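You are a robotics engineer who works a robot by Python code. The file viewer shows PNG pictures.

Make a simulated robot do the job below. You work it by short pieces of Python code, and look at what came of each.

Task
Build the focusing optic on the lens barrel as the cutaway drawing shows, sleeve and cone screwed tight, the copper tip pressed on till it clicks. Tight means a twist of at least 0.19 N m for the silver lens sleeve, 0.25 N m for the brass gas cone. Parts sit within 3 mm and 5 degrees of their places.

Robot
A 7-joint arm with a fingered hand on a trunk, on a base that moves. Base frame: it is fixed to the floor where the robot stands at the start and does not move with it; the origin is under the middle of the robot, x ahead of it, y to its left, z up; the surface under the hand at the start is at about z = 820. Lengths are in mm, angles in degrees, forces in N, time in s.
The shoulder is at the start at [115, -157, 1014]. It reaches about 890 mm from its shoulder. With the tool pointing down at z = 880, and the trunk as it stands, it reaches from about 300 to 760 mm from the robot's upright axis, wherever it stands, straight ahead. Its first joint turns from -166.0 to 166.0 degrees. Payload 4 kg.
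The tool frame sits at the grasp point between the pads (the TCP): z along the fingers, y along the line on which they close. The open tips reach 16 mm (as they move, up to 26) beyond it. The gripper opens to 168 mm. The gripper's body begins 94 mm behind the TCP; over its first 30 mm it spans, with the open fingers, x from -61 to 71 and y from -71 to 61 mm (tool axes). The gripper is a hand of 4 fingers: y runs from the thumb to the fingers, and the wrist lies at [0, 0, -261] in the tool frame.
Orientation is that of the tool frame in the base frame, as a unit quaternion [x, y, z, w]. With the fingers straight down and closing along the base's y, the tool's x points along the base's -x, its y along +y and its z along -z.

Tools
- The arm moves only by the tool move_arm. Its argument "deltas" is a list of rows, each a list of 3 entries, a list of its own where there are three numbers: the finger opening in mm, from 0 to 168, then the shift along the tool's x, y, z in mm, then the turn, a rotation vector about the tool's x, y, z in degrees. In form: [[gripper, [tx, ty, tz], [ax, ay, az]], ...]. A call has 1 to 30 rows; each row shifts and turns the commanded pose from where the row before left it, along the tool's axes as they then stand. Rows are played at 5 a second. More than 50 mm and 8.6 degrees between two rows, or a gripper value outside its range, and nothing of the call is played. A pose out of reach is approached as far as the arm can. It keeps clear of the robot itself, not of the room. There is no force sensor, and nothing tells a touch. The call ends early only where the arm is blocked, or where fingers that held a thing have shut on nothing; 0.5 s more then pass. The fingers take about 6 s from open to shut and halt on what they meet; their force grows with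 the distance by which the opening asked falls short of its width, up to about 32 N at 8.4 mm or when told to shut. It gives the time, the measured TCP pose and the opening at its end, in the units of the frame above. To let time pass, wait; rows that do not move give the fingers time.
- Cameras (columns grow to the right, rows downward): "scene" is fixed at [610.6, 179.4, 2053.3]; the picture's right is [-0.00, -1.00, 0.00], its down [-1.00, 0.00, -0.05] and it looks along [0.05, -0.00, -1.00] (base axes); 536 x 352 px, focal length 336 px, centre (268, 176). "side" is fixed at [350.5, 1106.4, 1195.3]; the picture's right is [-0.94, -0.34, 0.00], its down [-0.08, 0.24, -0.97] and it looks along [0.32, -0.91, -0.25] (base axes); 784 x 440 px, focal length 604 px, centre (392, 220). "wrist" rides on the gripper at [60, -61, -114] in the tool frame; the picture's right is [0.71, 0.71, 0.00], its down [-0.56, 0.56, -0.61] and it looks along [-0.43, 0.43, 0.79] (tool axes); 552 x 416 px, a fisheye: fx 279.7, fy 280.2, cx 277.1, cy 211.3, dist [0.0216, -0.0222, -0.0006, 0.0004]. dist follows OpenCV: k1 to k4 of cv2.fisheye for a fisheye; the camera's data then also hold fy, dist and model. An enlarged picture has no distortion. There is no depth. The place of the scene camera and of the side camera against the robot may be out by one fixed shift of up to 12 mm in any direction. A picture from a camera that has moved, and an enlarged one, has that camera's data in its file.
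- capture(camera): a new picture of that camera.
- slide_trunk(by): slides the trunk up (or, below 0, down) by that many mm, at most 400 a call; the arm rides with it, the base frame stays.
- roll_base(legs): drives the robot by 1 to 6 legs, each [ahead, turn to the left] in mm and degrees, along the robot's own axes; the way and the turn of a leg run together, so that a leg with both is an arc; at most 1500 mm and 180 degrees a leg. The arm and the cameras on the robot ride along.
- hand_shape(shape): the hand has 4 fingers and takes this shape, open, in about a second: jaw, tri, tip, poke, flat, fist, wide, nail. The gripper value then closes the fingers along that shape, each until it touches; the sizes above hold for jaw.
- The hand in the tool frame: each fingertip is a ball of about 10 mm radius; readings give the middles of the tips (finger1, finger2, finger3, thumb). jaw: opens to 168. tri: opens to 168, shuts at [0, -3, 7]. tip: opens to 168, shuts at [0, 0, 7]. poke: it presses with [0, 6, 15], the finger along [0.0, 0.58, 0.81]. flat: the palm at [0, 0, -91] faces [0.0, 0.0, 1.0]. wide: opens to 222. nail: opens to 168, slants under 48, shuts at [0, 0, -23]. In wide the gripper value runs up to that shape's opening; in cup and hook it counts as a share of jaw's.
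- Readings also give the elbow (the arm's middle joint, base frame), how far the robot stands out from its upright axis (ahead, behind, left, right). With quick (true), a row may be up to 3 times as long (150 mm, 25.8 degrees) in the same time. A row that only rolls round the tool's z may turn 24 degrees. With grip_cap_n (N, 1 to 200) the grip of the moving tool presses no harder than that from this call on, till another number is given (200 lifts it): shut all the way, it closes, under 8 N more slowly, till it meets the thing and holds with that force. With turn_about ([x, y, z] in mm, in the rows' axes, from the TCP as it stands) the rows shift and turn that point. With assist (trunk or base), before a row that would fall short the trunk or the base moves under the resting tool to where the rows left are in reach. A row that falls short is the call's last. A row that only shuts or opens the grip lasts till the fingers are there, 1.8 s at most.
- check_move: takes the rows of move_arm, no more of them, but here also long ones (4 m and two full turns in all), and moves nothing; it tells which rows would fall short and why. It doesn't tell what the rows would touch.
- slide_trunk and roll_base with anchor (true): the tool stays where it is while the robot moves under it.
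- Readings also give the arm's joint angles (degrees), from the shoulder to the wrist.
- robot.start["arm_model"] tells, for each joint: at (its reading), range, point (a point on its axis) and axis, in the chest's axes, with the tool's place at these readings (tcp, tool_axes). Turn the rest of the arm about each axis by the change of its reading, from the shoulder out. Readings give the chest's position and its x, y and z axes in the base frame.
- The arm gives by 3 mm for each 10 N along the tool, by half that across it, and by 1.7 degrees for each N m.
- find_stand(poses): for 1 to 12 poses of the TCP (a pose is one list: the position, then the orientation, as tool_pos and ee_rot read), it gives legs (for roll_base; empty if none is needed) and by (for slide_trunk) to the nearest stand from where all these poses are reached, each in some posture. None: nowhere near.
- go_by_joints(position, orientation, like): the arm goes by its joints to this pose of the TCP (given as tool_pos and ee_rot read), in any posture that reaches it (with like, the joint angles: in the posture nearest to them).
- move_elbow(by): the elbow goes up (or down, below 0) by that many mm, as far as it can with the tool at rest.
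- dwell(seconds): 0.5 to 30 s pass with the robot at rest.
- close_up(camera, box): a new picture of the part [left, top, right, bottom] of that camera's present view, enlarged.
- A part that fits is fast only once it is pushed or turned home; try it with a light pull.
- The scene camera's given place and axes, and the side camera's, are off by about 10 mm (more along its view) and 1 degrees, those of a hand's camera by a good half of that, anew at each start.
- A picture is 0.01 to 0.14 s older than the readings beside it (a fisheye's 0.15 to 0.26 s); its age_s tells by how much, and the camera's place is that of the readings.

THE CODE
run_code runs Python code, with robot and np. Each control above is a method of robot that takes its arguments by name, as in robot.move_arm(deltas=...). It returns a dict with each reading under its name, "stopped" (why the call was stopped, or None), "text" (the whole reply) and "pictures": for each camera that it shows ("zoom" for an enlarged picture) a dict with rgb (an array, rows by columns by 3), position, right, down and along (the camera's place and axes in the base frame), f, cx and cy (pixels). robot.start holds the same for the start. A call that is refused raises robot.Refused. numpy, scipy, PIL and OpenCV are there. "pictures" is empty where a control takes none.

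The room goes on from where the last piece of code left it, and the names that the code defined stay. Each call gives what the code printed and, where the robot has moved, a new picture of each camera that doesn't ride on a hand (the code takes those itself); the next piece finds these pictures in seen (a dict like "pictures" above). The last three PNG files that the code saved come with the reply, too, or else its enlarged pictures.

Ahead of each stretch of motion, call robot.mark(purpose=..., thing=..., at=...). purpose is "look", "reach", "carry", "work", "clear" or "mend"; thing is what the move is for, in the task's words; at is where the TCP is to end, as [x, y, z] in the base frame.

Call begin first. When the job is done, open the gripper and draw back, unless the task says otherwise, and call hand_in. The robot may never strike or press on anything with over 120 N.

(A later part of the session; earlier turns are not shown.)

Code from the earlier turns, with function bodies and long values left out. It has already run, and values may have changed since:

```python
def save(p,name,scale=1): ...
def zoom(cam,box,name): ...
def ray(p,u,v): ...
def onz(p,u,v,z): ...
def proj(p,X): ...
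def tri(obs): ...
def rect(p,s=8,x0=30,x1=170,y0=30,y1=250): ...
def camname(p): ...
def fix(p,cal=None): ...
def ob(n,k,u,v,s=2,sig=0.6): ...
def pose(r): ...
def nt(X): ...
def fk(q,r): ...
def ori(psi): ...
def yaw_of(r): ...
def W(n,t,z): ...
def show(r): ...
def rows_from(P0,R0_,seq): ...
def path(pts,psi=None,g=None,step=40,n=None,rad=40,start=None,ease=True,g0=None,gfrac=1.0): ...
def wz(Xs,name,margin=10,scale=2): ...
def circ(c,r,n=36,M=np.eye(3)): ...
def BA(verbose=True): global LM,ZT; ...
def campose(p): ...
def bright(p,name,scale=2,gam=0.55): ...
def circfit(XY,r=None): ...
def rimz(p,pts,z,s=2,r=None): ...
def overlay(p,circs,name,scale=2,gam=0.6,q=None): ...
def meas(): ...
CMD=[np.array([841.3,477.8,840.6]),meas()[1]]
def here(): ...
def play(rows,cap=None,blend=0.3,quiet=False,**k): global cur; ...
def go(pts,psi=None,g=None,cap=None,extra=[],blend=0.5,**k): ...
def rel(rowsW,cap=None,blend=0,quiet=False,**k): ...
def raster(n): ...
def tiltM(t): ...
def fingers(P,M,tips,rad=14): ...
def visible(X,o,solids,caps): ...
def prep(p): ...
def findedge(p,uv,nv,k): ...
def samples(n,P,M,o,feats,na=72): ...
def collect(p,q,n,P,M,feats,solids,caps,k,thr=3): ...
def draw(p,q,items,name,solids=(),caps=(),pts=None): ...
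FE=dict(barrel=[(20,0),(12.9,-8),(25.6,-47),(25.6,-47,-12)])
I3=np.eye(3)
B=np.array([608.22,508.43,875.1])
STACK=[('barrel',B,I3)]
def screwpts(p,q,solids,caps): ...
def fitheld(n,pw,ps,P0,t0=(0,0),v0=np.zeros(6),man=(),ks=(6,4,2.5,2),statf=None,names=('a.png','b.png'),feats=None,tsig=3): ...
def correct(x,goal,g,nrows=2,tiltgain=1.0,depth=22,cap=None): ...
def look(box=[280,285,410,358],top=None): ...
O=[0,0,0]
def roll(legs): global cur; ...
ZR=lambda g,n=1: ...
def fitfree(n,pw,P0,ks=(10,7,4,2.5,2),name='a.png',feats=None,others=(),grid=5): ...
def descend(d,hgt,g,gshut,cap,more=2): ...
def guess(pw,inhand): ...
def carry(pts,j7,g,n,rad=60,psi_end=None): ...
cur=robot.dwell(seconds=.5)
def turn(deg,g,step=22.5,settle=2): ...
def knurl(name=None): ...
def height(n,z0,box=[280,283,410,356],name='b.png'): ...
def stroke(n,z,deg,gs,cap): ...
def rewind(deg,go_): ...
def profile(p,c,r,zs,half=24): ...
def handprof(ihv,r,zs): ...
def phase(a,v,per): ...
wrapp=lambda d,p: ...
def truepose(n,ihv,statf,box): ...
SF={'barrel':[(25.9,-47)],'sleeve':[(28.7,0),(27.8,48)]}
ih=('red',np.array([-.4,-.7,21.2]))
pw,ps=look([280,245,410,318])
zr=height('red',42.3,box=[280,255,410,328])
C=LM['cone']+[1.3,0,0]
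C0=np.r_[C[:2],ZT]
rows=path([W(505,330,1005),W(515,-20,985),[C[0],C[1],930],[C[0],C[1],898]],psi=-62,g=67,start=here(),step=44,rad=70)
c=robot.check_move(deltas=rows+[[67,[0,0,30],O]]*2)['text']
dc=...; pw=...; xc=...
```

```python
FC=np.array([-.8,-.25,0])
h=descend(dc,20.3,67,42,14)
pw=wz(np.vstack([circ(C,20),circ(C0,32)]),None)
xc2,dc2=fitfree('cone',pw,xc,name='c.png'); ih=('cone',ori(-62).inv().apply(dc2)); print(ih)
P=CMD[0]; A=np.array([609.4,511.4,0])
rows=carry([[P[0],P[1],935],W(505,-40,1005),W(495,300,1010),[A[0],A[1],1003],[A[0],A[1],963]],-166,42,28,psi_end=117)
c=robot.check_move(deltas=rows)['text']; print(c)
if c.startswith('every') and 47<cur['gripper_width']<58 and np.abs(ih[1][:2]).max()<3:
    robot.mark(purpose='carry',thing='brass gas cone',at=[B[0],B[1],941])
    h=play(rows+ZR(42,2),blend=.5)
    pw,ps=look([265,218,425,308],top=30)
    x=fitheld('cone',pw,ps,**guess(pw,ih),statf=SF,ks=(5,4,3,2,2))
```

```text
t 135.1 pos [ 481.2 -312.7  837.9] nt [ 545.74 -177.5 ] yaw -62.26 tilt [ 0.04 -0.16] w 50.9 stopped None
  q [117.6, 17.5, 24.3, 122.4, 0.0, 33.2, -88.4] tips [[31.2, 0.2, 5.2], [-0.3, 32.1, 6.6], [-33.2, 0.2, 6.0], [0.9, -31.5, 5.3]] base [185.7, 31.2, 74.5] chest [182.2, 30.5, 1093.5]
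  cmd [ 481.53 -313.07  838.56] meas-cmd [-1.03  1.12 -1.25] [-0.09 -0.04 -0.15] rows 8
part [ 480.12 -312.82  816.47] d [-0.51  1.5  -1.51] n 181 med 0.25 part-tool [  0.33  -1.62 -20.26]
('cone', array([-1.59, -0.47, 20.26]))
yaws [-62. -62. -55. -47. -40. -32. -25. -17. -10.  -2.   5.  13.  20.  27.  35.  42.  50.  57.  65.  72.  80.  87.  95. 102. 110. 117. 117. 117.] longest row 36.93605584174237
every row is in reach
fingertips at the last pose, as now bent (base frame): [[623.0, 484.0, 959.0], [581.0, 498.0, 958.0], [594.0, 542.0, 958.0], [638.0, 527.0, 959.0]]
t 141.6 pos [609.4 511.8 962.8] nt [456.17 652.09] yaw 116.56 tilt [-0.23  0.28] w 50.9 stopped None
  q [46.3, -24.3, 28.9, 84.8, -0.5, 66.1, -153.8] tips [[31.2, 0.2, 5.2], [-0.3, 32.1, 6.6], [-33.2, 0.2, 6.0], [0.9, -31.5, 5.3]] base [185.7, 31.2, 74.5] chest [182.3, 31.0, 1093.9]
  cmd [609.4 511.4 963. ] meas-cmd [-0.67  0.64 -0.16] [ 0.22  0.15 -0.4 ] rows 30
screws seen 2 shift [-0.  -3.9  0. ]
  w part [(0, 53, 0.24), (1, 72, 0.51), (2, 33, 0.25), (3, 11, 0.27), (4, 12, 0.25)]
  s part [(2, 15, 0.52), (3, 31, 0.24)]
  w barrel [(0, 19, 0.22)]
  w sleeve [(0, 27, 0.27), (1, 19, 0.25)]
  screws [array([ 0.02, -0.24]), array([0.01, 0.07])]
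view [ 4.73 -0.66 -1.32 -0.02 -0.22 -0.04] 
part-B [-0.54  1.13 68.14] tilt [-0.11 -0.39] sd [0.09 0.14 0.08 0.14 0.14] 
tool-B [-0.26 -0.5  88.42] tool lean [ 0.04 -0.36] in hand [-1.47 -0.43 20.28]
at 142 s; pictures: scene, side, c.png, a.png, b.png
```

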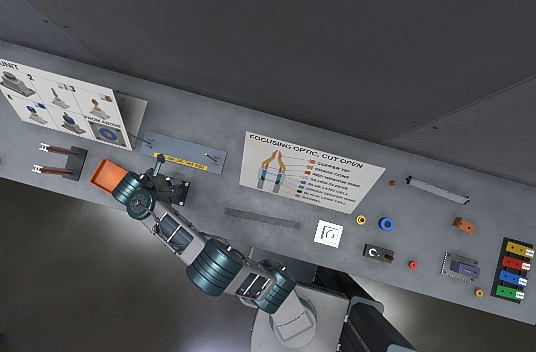

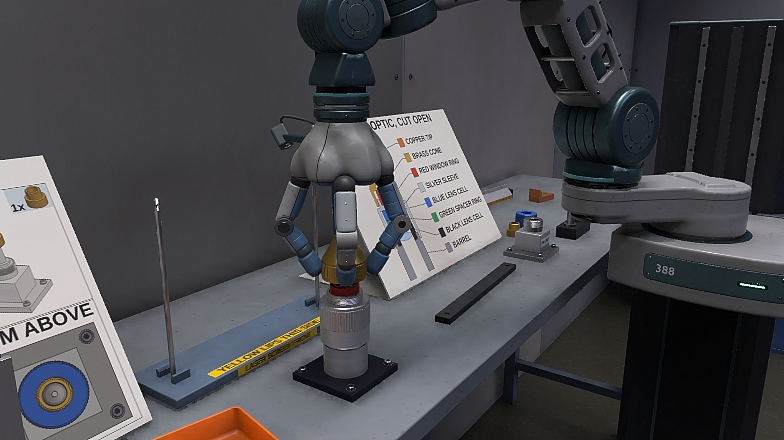

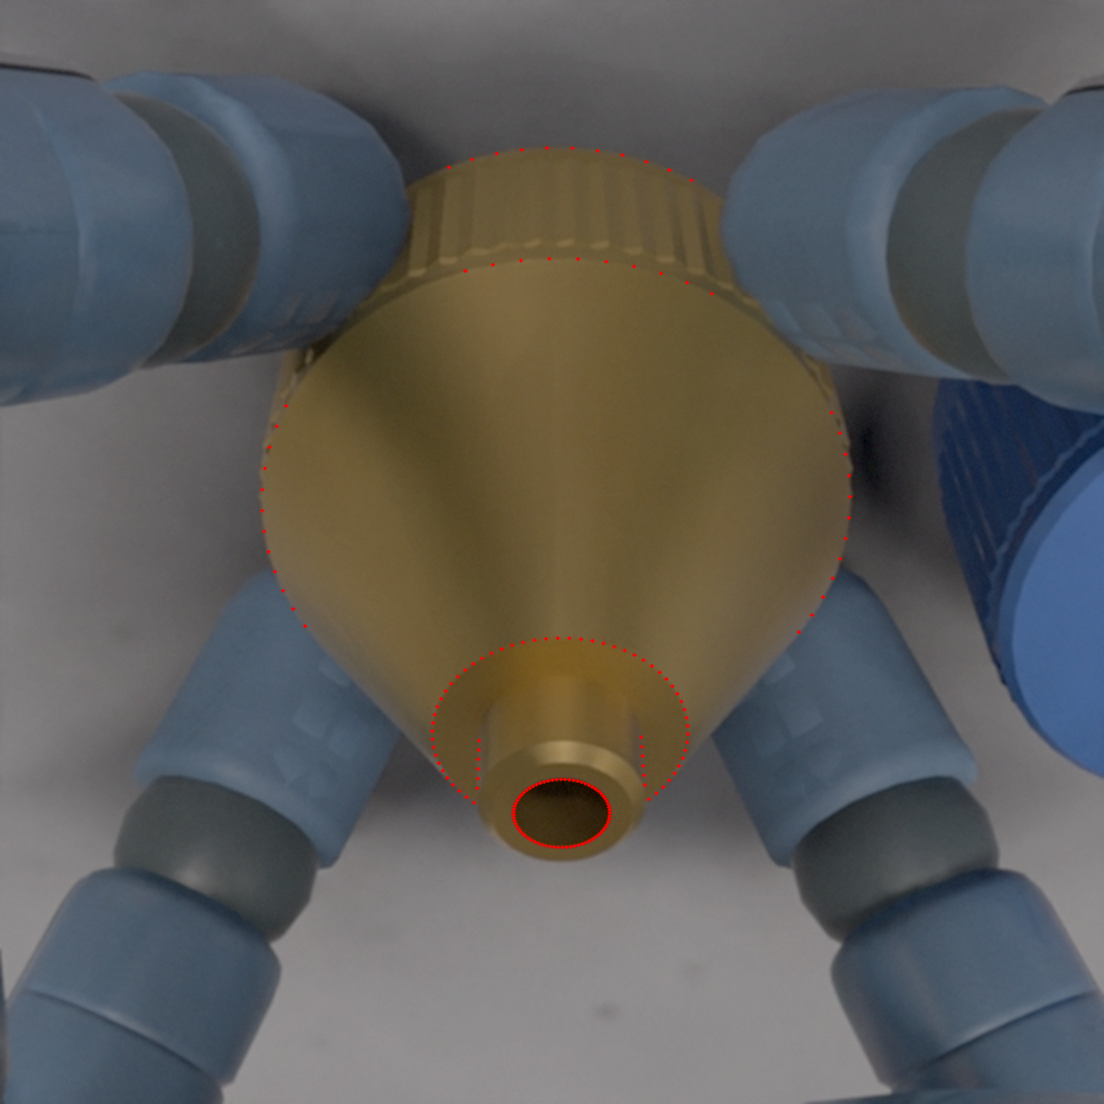

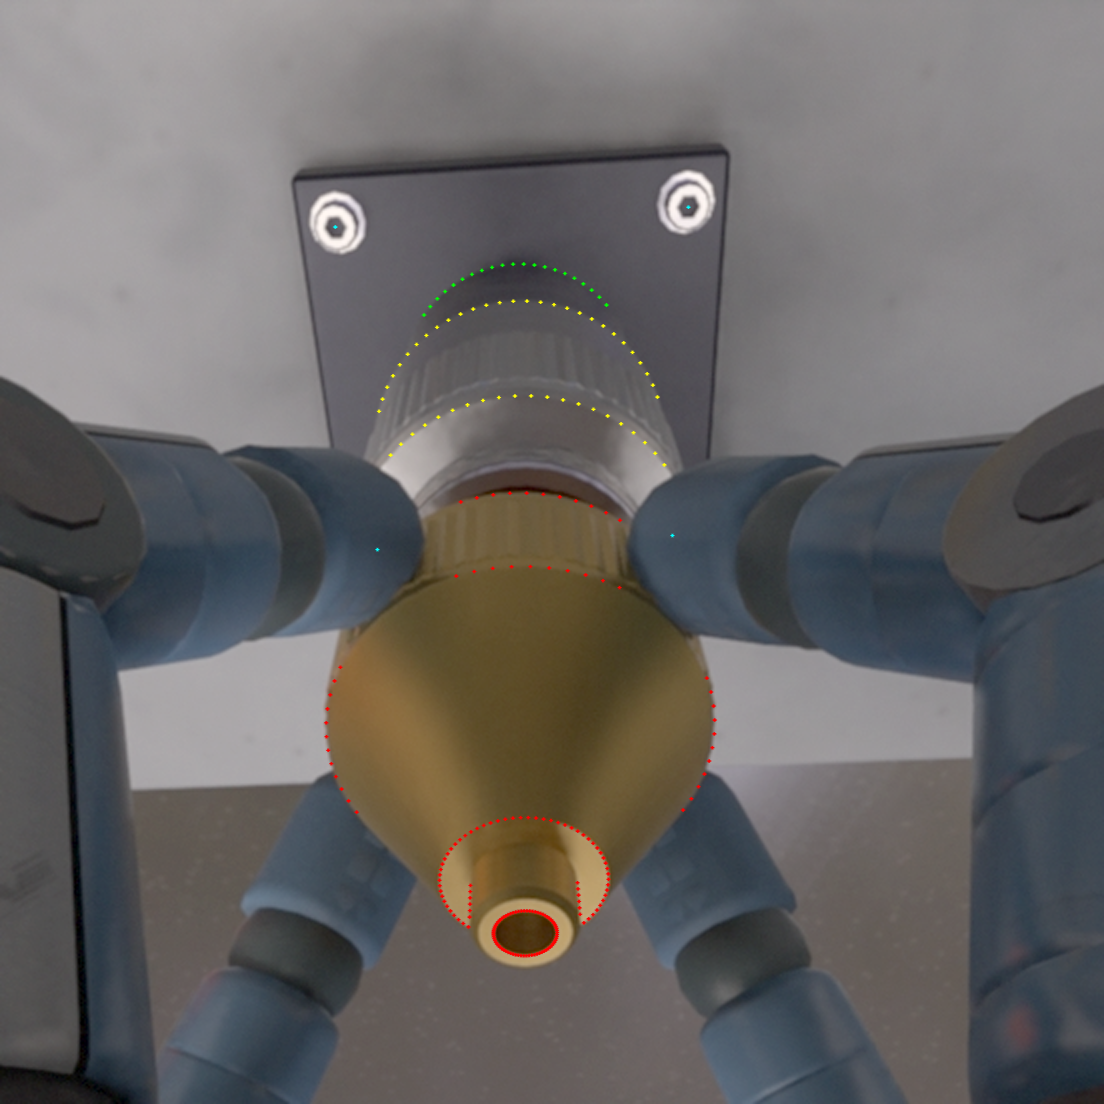

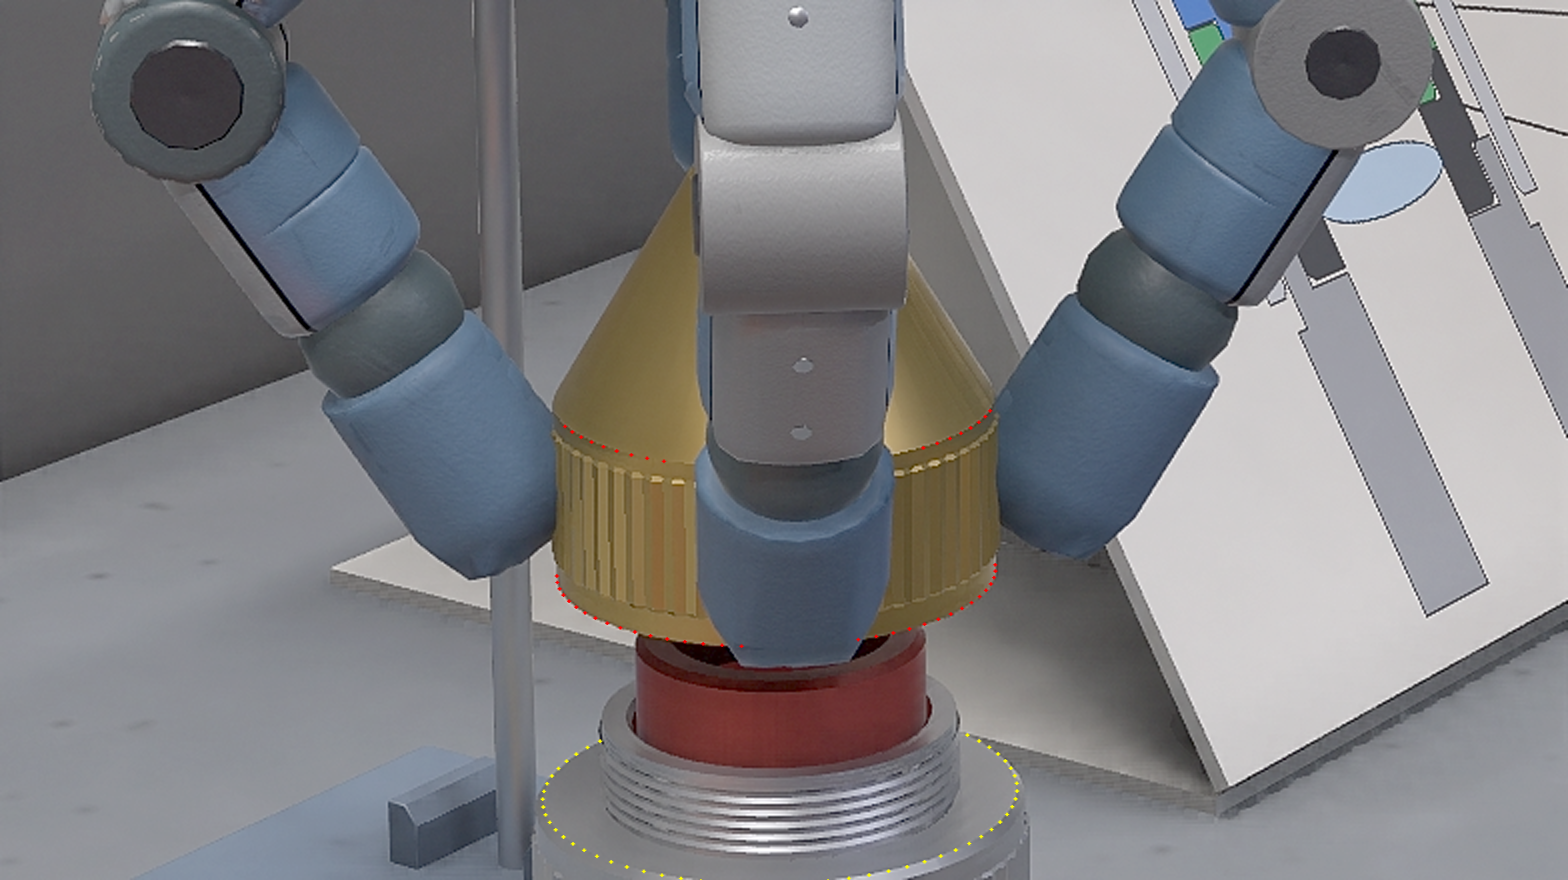

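```python
h=rel([[42,[.5,-.8,-3]],[42,[0,0,-5]],[42,[0,0,-4.5]],[42,[0,0,-2.5]],[42,O],[42,O]])
pw,ps=look([265,228,425,318],top=30)
x=fitheld('cone',pw,ps,**guess(pw,ih),statf=SF,ks=(5,4,3,2,2))
```

```text
t 143.3 pos [609.2 511.8 949.9] nt [455.98 652.03] yaw 116.56 tilt [-0.13  0.22] w 50.9 stopped None
  q [46.5, -24.5, 29.9, 86.2, -0.5, 63.8, -153.7] tips [[31.2, 0.2, 5.2], [-0.3, 32.1, 6.6], [-33.2, 0.2, 6.0], [0.9, -31.5, 5.3]] base [185.7, 31.2, 74.5] chest [182.3, 31.0, 1093.9]
  cmd [609.56 510.92 947.92] meas-cmd [-0.51  0.54  2.06] [ 0.06  0.02 -0.25] rows 6
screws seen 2 shift [-1.2 -3.3  0. ]
  w part [(0, 52, 0.23), (1, 72, 0.71), (2, 32, 0.25), (3, 11, 0.0), (4, 12, 0.38)]
  s part [(2, 18, 0.48), (3, 29, 0.26)]
  w barrel [(0, 17, 0.22)]
  w sleeve [(0, 28, 0.25), (1, 14, 0.49)]
  screws [array([-0.03, -0.28]), array([-0.04,  0.  ])]
view [ 4.41 -0.28  0.24 -0.05 -0.21 -0.07] 
part-B [-0.88  0.75 54.37] tilt [-0.1  -0.39] sd [0.09 0.13 0.08 0.13 0.14] 
tool-B [-0.57 -0.96 74.64] tool lean [ 0.04 -0.33] in hand [-1.55 -0.44 20.27]
at 143 s; pictures: scene, side, a.png, b.png
```

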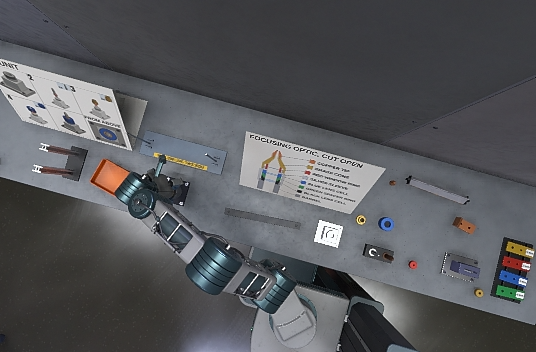

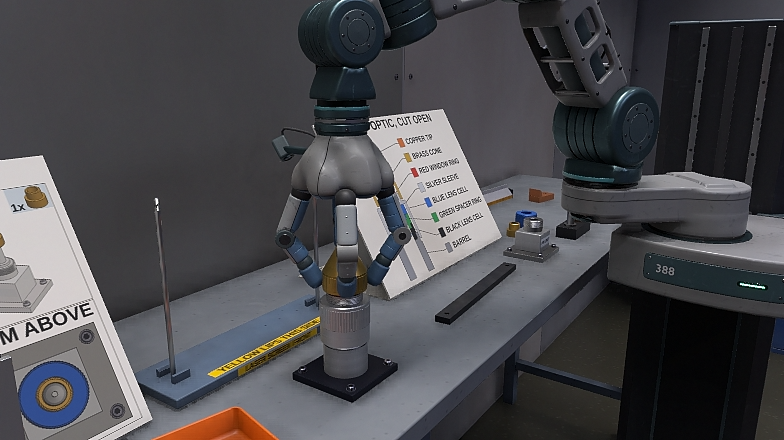

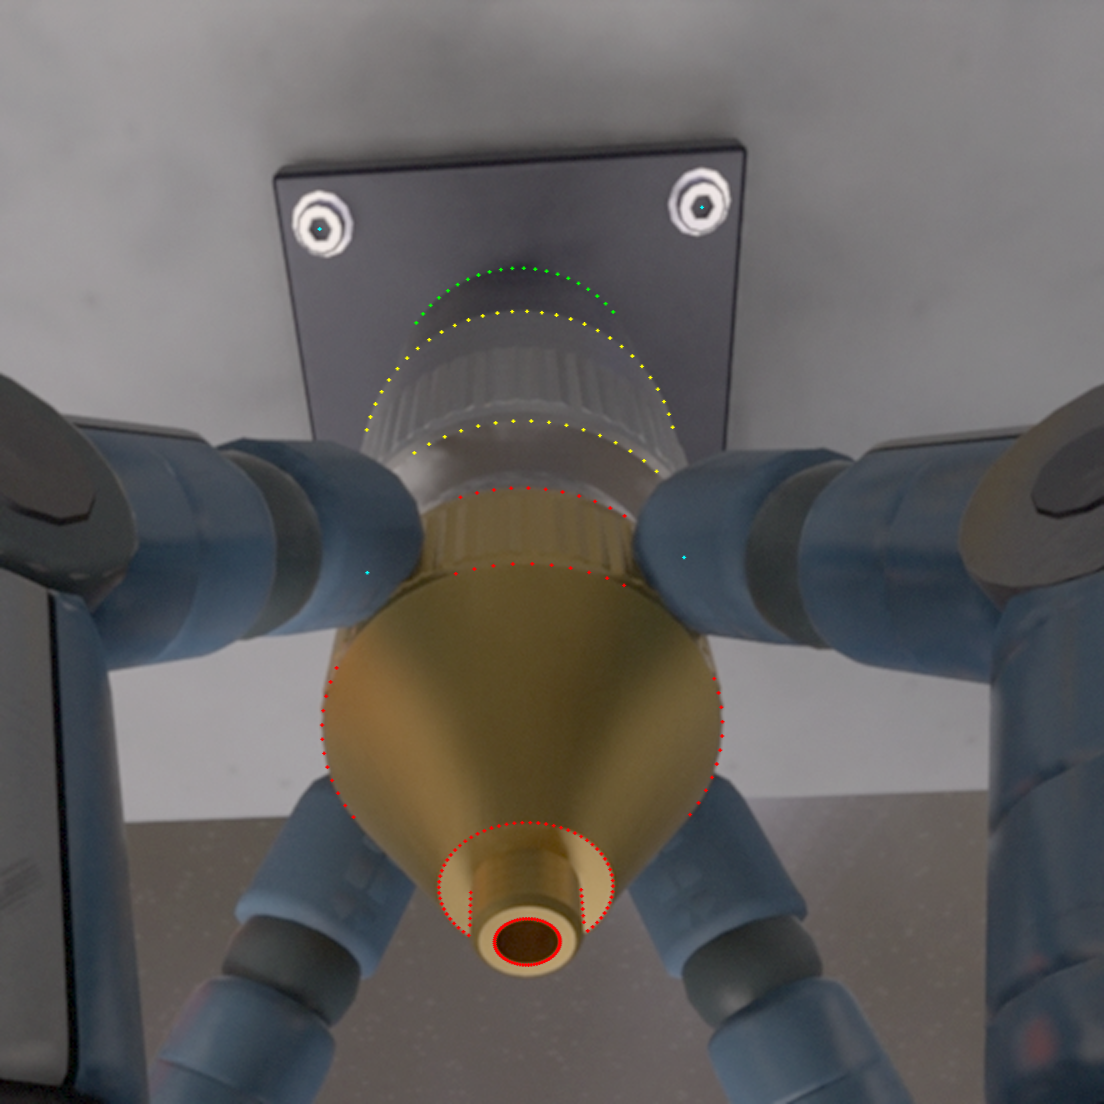

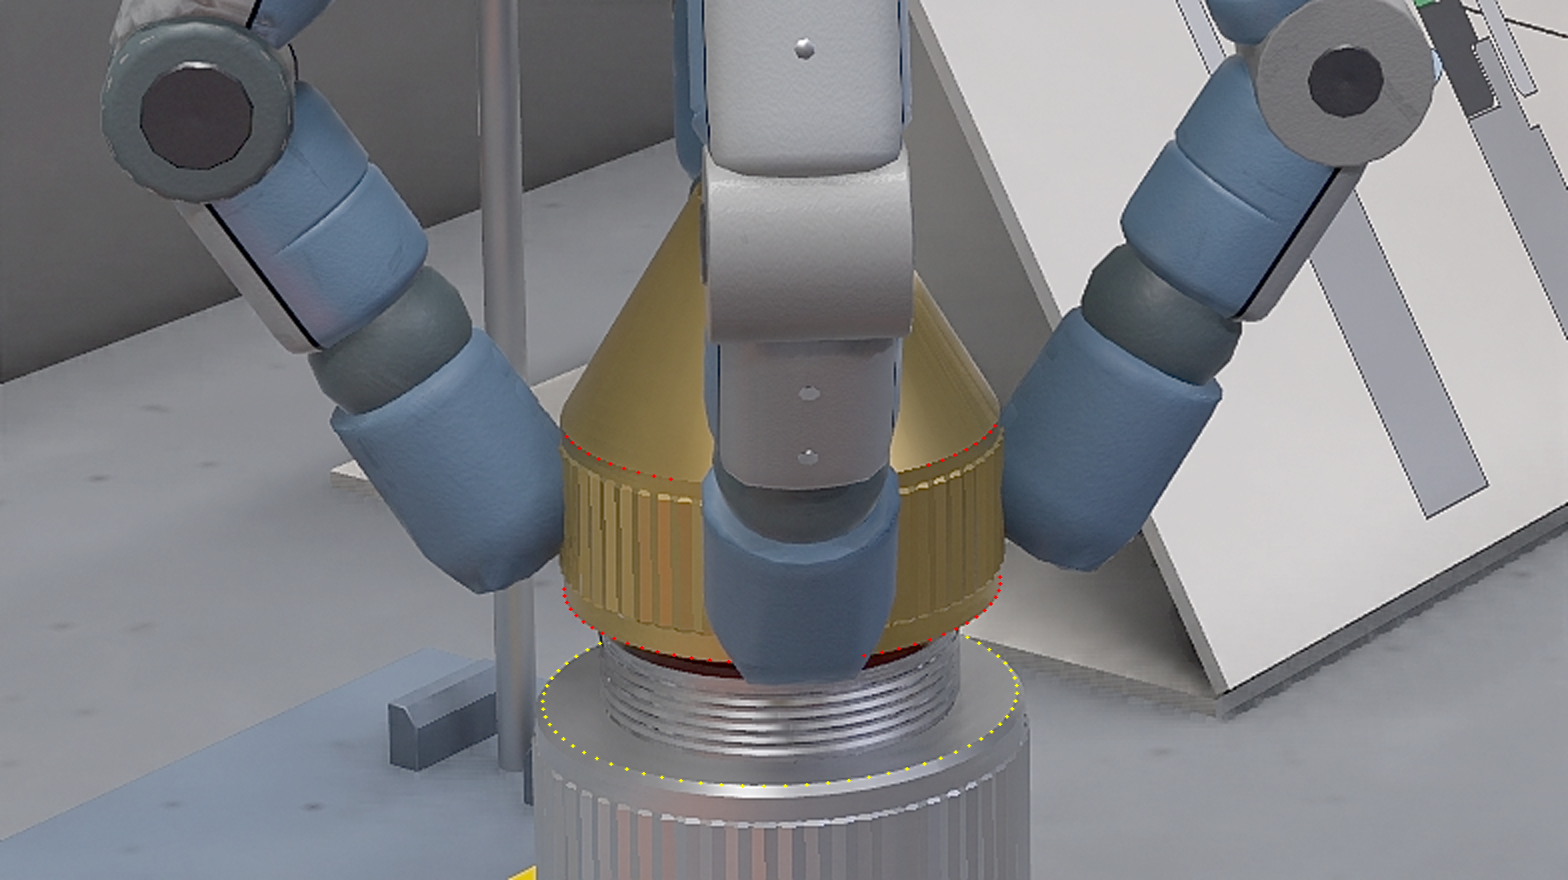

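```python
h=rel([[42,[.8,-.6,-1.2]],[42,[0,0,-1.8]],[42,[0,0,-2.2]],[42,O],[42,O]])
pw,ps=look([265,228,425,318],top=30)
x=fitheld('cone',pw,ps,**guess(pw,ih),statf=SF,ks=(5,4,3,2,2))
if x[8]-B[2]<49.7 and np.abs(x[9:]).max()<1:
    d=B+[0,0,44.7]-x[6:9]
    h=rel([[42,d/2],[42,d/2],[42,O],[42,O]])
    pw,ps=look([265,228,425,318],top=30)
    x=fitheld('cone',pw,ps,**guess(pw,ih),statf=SF,ks=(5,4,3,2,2))
```

```text
t 144.8 pos [610.6 511.  943.7] nt [457.54 651.62] yaw 116.56 tilt [-0.13  0.22] w 50.0 stopped None
  q [46.6, -24.5, 30.3, 86.5, -0.5, 63.0, -153.9] tips [[31.2, 0.2, 5.2], [-0.3, 32.1, 6.6], [-33.2, 0.2, 6.0], [-0.5, -32.0, 5.8]] base [185.7, 31.2, 74.5] chest [182.3, 31.0, 1093.9]
  cmd [610.36 510.32 942.72] meas-cmd [ 0.05 -0.03  0.91] [ 0.11  0.   -0.19] rows 5
screws seen 2 shift [-1.2 -2.7  1. ]
  w part [(0, 53, 0.24), (1, 72, 0.51), (2, 34, 0.47), (3, 12, 0.28), (4, 12, 0.5)]
  s part [(2, 18, 0.27), (3, 31, 0.25)]
  w barrel [(0, 16, 0.06)]
  w sleeve [(0, 27, 0.24), (1, 12, 0.5)]
  screws [array([ 0.01, -0.36]), array([ 0.04, -0.02])]
view [ 3.59  0.6  -0.65 -0.06 -0.19  0.06] 
part-B [ 0.41 -0.06 48.98] tilt [ 0.34 -0.13] sd [0.08 0.12 0.08 0.13 0.14] 
tool-B [ 0.82 -1.73 69.41] tool lean [ 0.05 -0.37] in hand [-1.56 -0.33 20.43]
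t 146.1 pos [610.5 510.7 940.7] nt [457.52 651.31] yaw 116.56 tilt [-0.04  0.16] w 50.1 stopped None
  q [46.6, -24.6, 30.5, 86.9, -0.3, 62.4, -153.9] tips [[31.2, 0.2, 5.2], [-0.3, 32.1, 6.6], [-33.2, 0.2, 6.0], [-0.5, -32.0, 5.8]] base [185.7, 31.2, 74.5] chest [182.1, 30.6, 1094.0]
  cmd [609.96 510.38 938.44] meas-cmd [-0.46  0.07  2.29] [ 0.1  -0.09 -0.18] rows 4
screws seen 2 shift [-0.  -3.3  1. ]
  w part [(0, 52, 0.24), (1, 72, 0.74), (2, 32, 0.51), (3, 12, 0.23), (4, 12, 0.37)]
  s part [(2, 18, 0.24), (3, 30, 0.26)]
  w barrel [(0, 17, 0.29)]
  w sleeve [(0, 28, 0.24), (1, 13, 0.5)]
  screws [array([ 0.02, -0.35]), array([0.03, 0.01])]
view [ 3.68 -0.4  -1.39 -0.03 -0.18  0.09] 
part-B [ 0.09 -0.08 46.42] tilt [-0.12 -0.01] sd [0.08 0.12 0.08 0.13 0.14] 
tool-B [ 0.29 -1.64 66.55] tool lean [-0.06 -0.35] in hand [-1.39 -0.45 20.13]
at 146 s; pictures: scene, side, a.png, b.png
```

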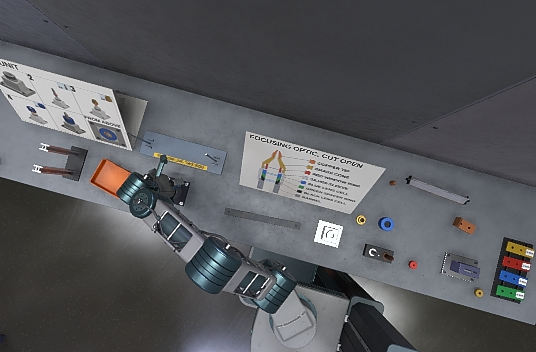

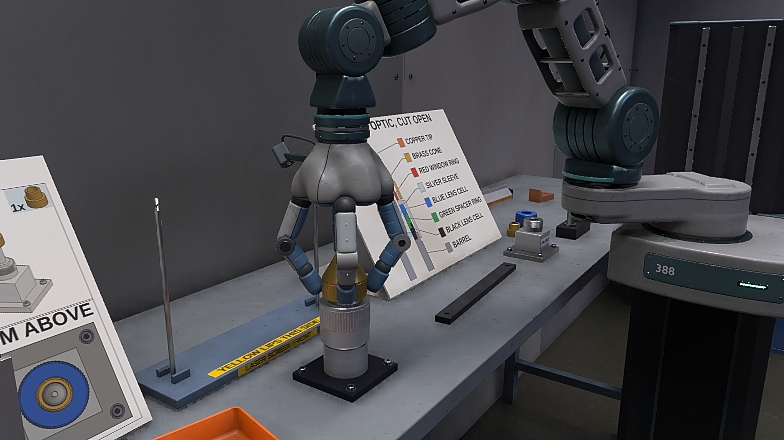

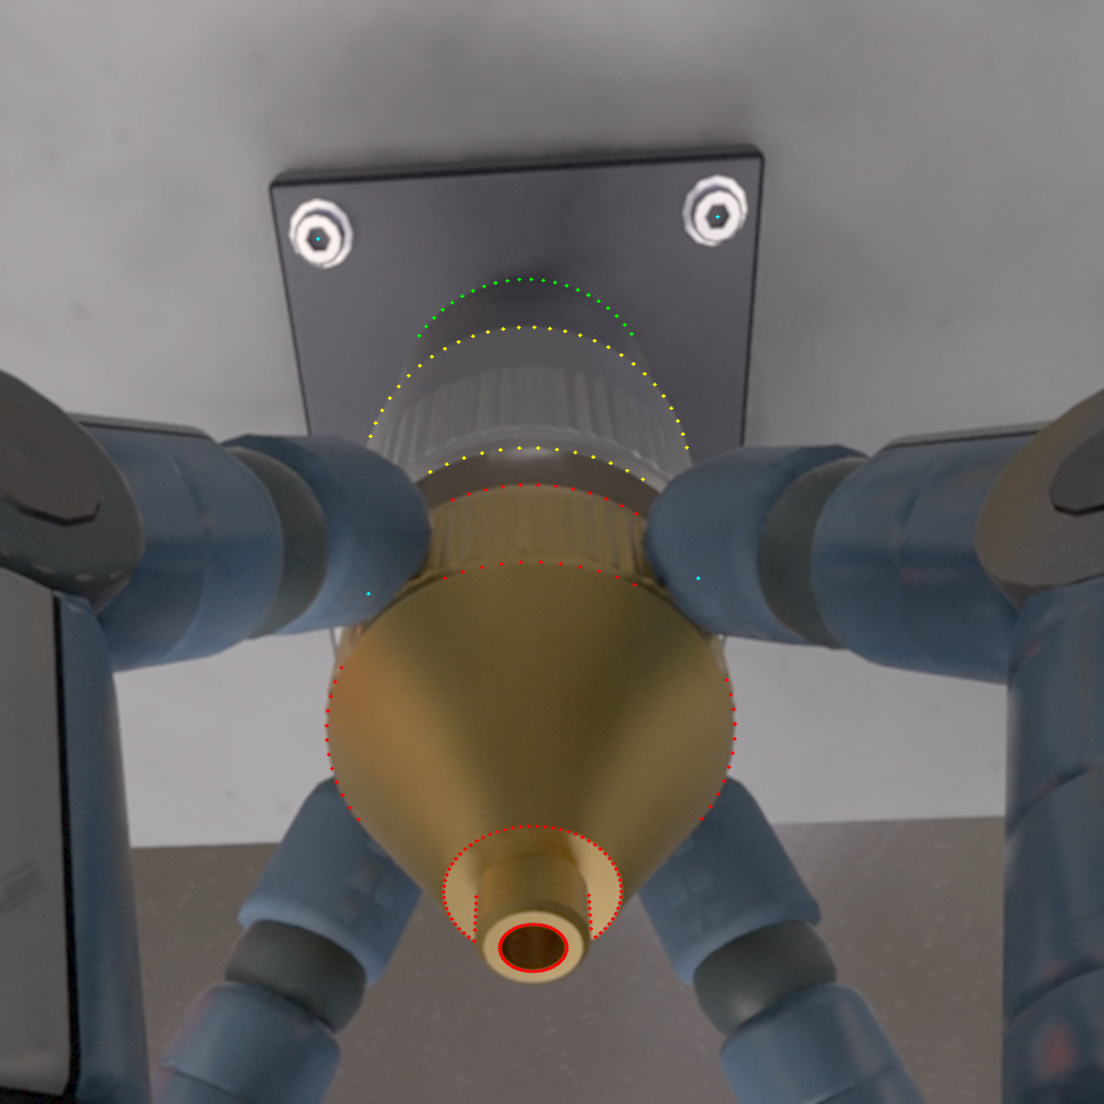

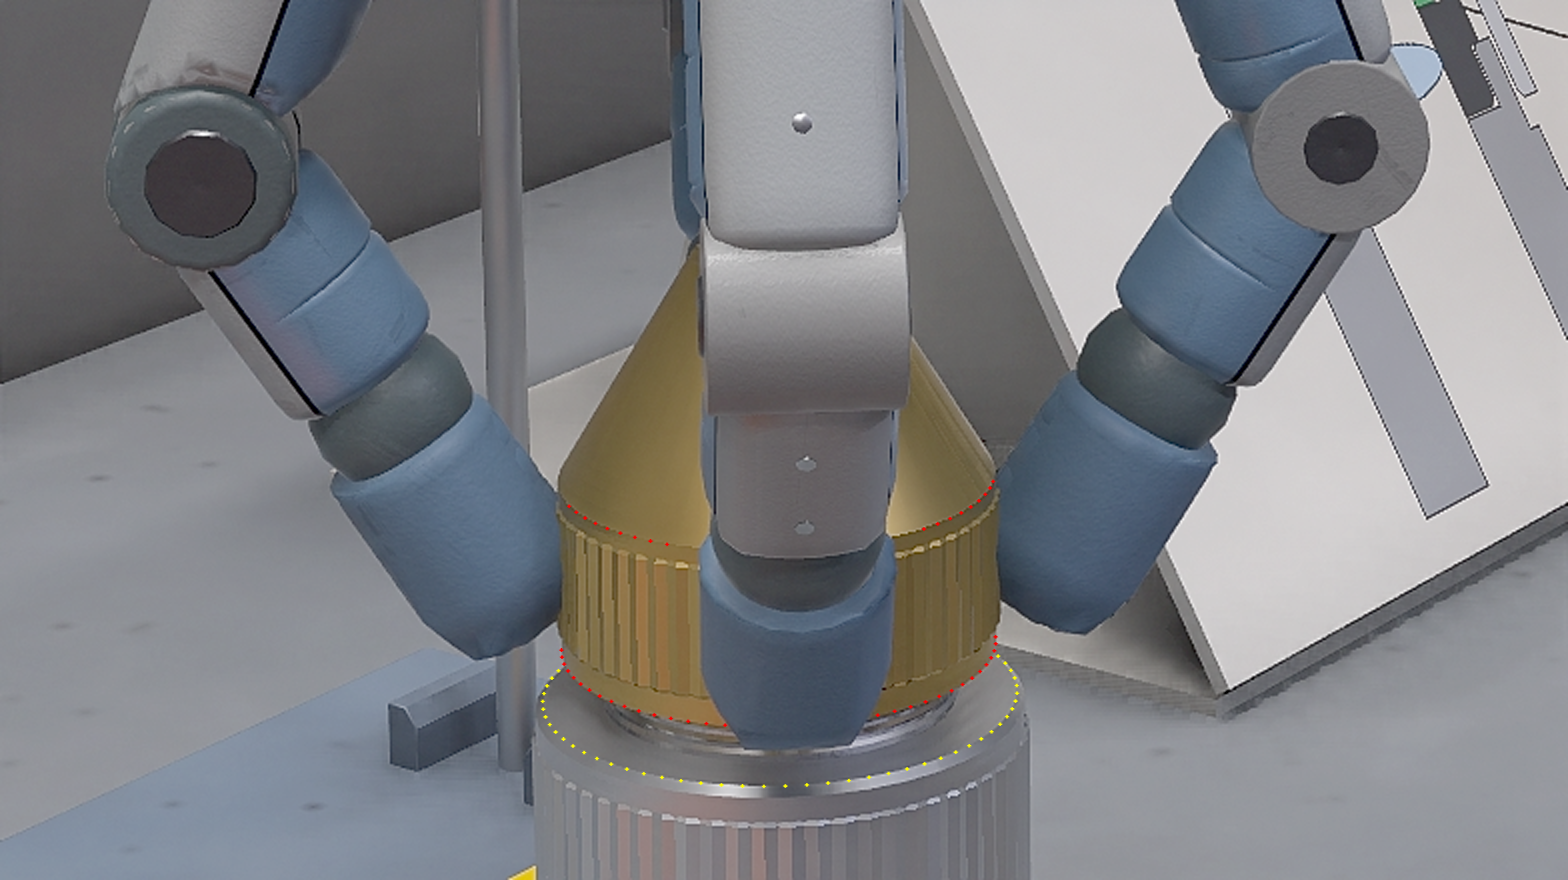

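```python
robot.mark(purpose='work',thing='brass gas cone',at=[B[0],B[1],937])
height.__defaults__=([280,238,410,311],'b.png')
z0=height('cone',46.4); k0=knurl()
h=play(turn(326,42,23.5,1),blend=0); k1=knurl()
z=height('cone',z0-1.36); save({'rgb':np.hstack([k0['rgb'],k1['rgb']])},'c.png',1.3)
```

```text
cone side offset -0.06 height 46.42 40 0.25
t 149.6 pos [611.  511.7 939.8] nt [457.74 652.4 ] yaw 150.93 tilt [-0.05  0.25] w 50.2 stopped None
  q [6.6, 30.5, 31.8, 85.1, -0.5, 63.0, 157.0] tips [[31.2, 0.2, 5.2], [-0.3, 32.1, 6.6], [-33.2, 0.2, 6.0], [-0.5, -32.0, 5.8]] base [185.7, 31.1, 74.5] chest [182.2, 31.1, 1093.9]
  cmd [609.96 510.38 938.44] meas-cmd [0.93 0.43 1.21] [ 0.16 -0.01  0.09] rows 15
cone side offset -0.10 height 45.12 162 0.24
at 150 s; pictures: scene, side, b.png, c.png
```

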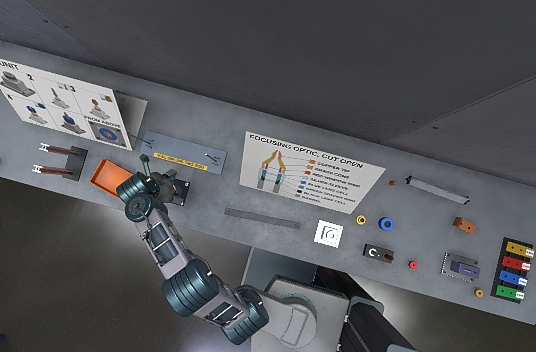

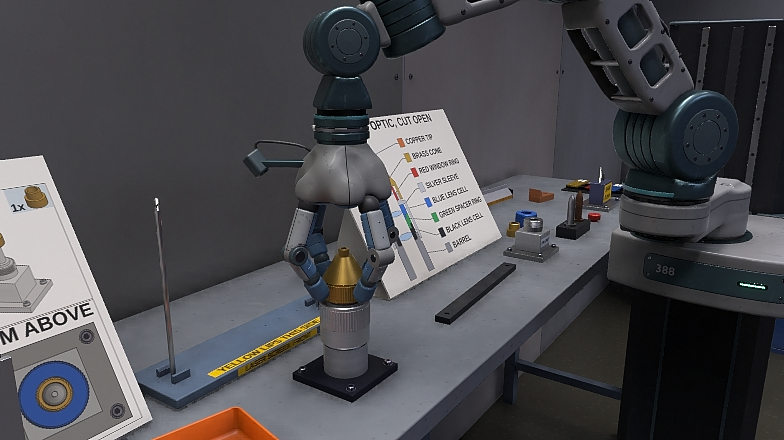

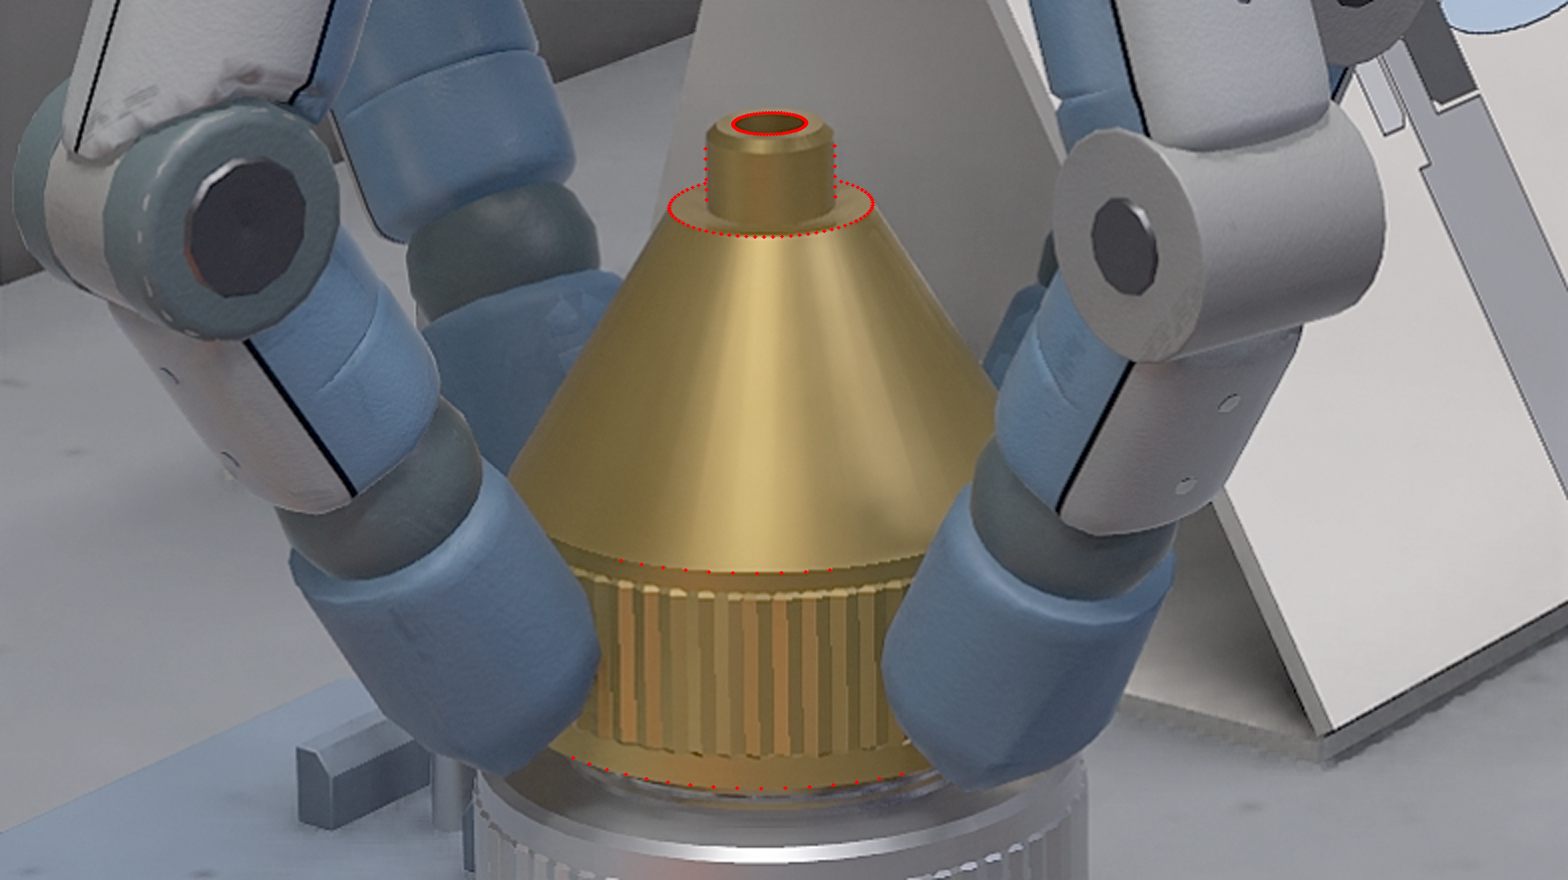

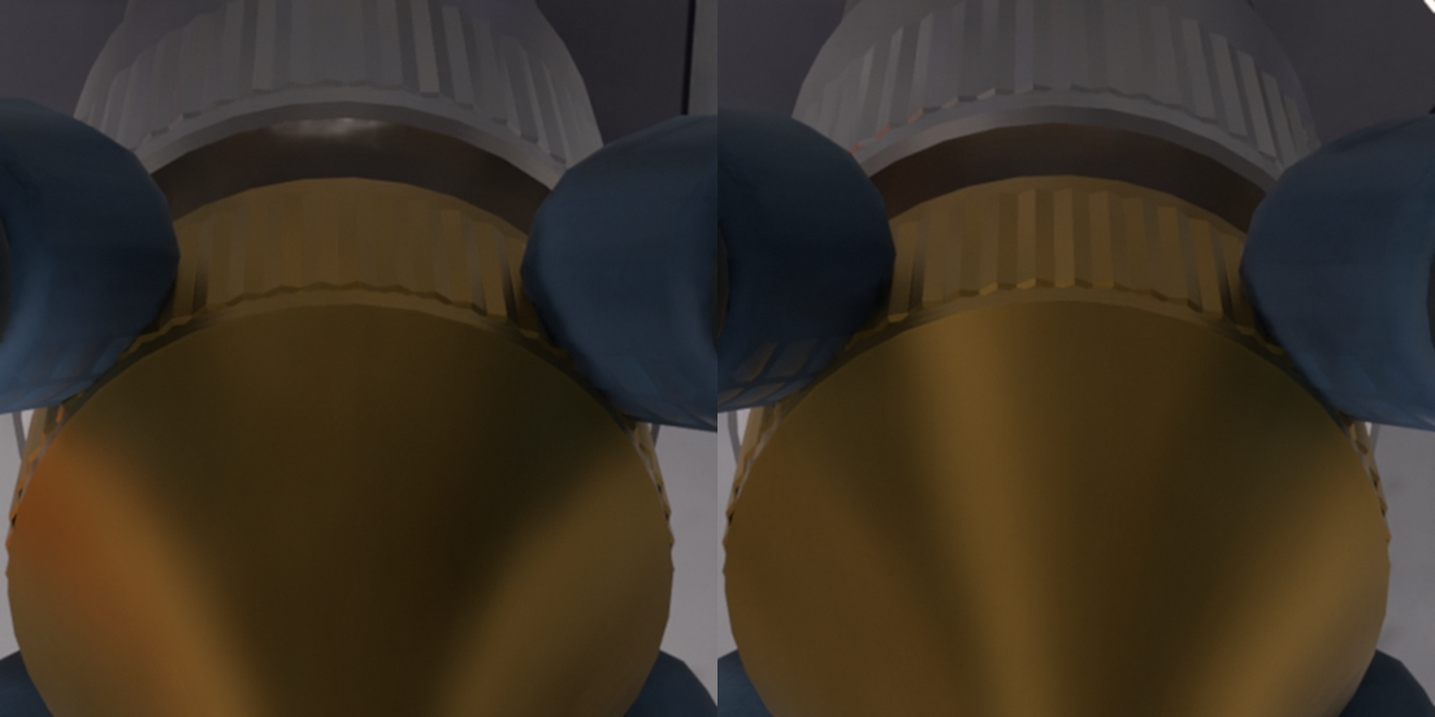

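```python
def rewind(deg,go_,dz=.5):
    play(ZR(go_,2)+turn(-deg,go_,23.5,0)+[[go_,[0,0,dz],O]],blend=0,quiet=True)
rewind(326,65,0); z1=stroke('cone',z,326,42,14)
if z-z1>1.1 and not cur['stopped']:
    rewind(326,65); z=stroke('cone',z1,326,42,14)
else: z=z1
```

```text
cmd [609.96 510.38 938.44] meas-cmd [-0.11  0.15  1.97] [-0.15 -0.09  0.48] rows 17
  cmd [609.96 510.38 937.74] meas-cmd [-0.6   1.11  0.72] [-0.18  0.    0.26] rows 3
t 158.5 pos [612.  510.2 937.6] nt [459.1  651.21] yaw 150.57 tilt [0.28 0.16] w 52.1 stopped None
  q [6.8, 29.9, 31.6, 85.8, 0.1, 62.2, 157.2] tips [[31.8, -0.5, 4.4], [-0.3, 32.2, 5.1], [-32.3, -0.2, 5.2], [-0.3, -32.9, 5.9]] base [185.7, 31.2, 74.5] chest [182.3, 31.2, 1093.6]
  cmd [609.96 510.38 937.74] meas-cmd [ 1.25  0.21 -0.27] [ 0.03 -0.43 -0.3 ] rows 15
cone side offset -0.14 height 43.76 167 0.25
  cmd [609.96 510.38 937.24] meas-cmd [-1.51  0.19  0.62] [-0.16 -0.06  0.3 ] rows 17
  cmd [609.95 510.39 936.54] meas-cmd [-1.01  0.18  0.94] [-0.2  -0.05 -0.08] rows 3
t 168.9 pos [610.4 511.6 938.5] nt [457.19 652.15] yaw 150.82 tilt [-0.28 -0.16] w 48.9 stopped None
  q [7.5, 29.0, 32.1, 85.2, 0.0, 63.0, 157.2] tips [[30.5, 0.2, 5.8], [0.8, 31.1, 6.0], [-33.2, -0.1, 5.7], [-0.7, -32.9, 5.7]] base [185.7, 31.2, 74.5] chest [182.4, 31.1, 1093.6]
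  cmd [609.95 510.39 936.54] meas-cmd [0.87 0.19 1.36] [-0.28  0.18  0.01] rows 15
cone side offset -0.06 height 42.41 166 0.25
at 169 s; pictures: scene, side, c.png, b.png
```

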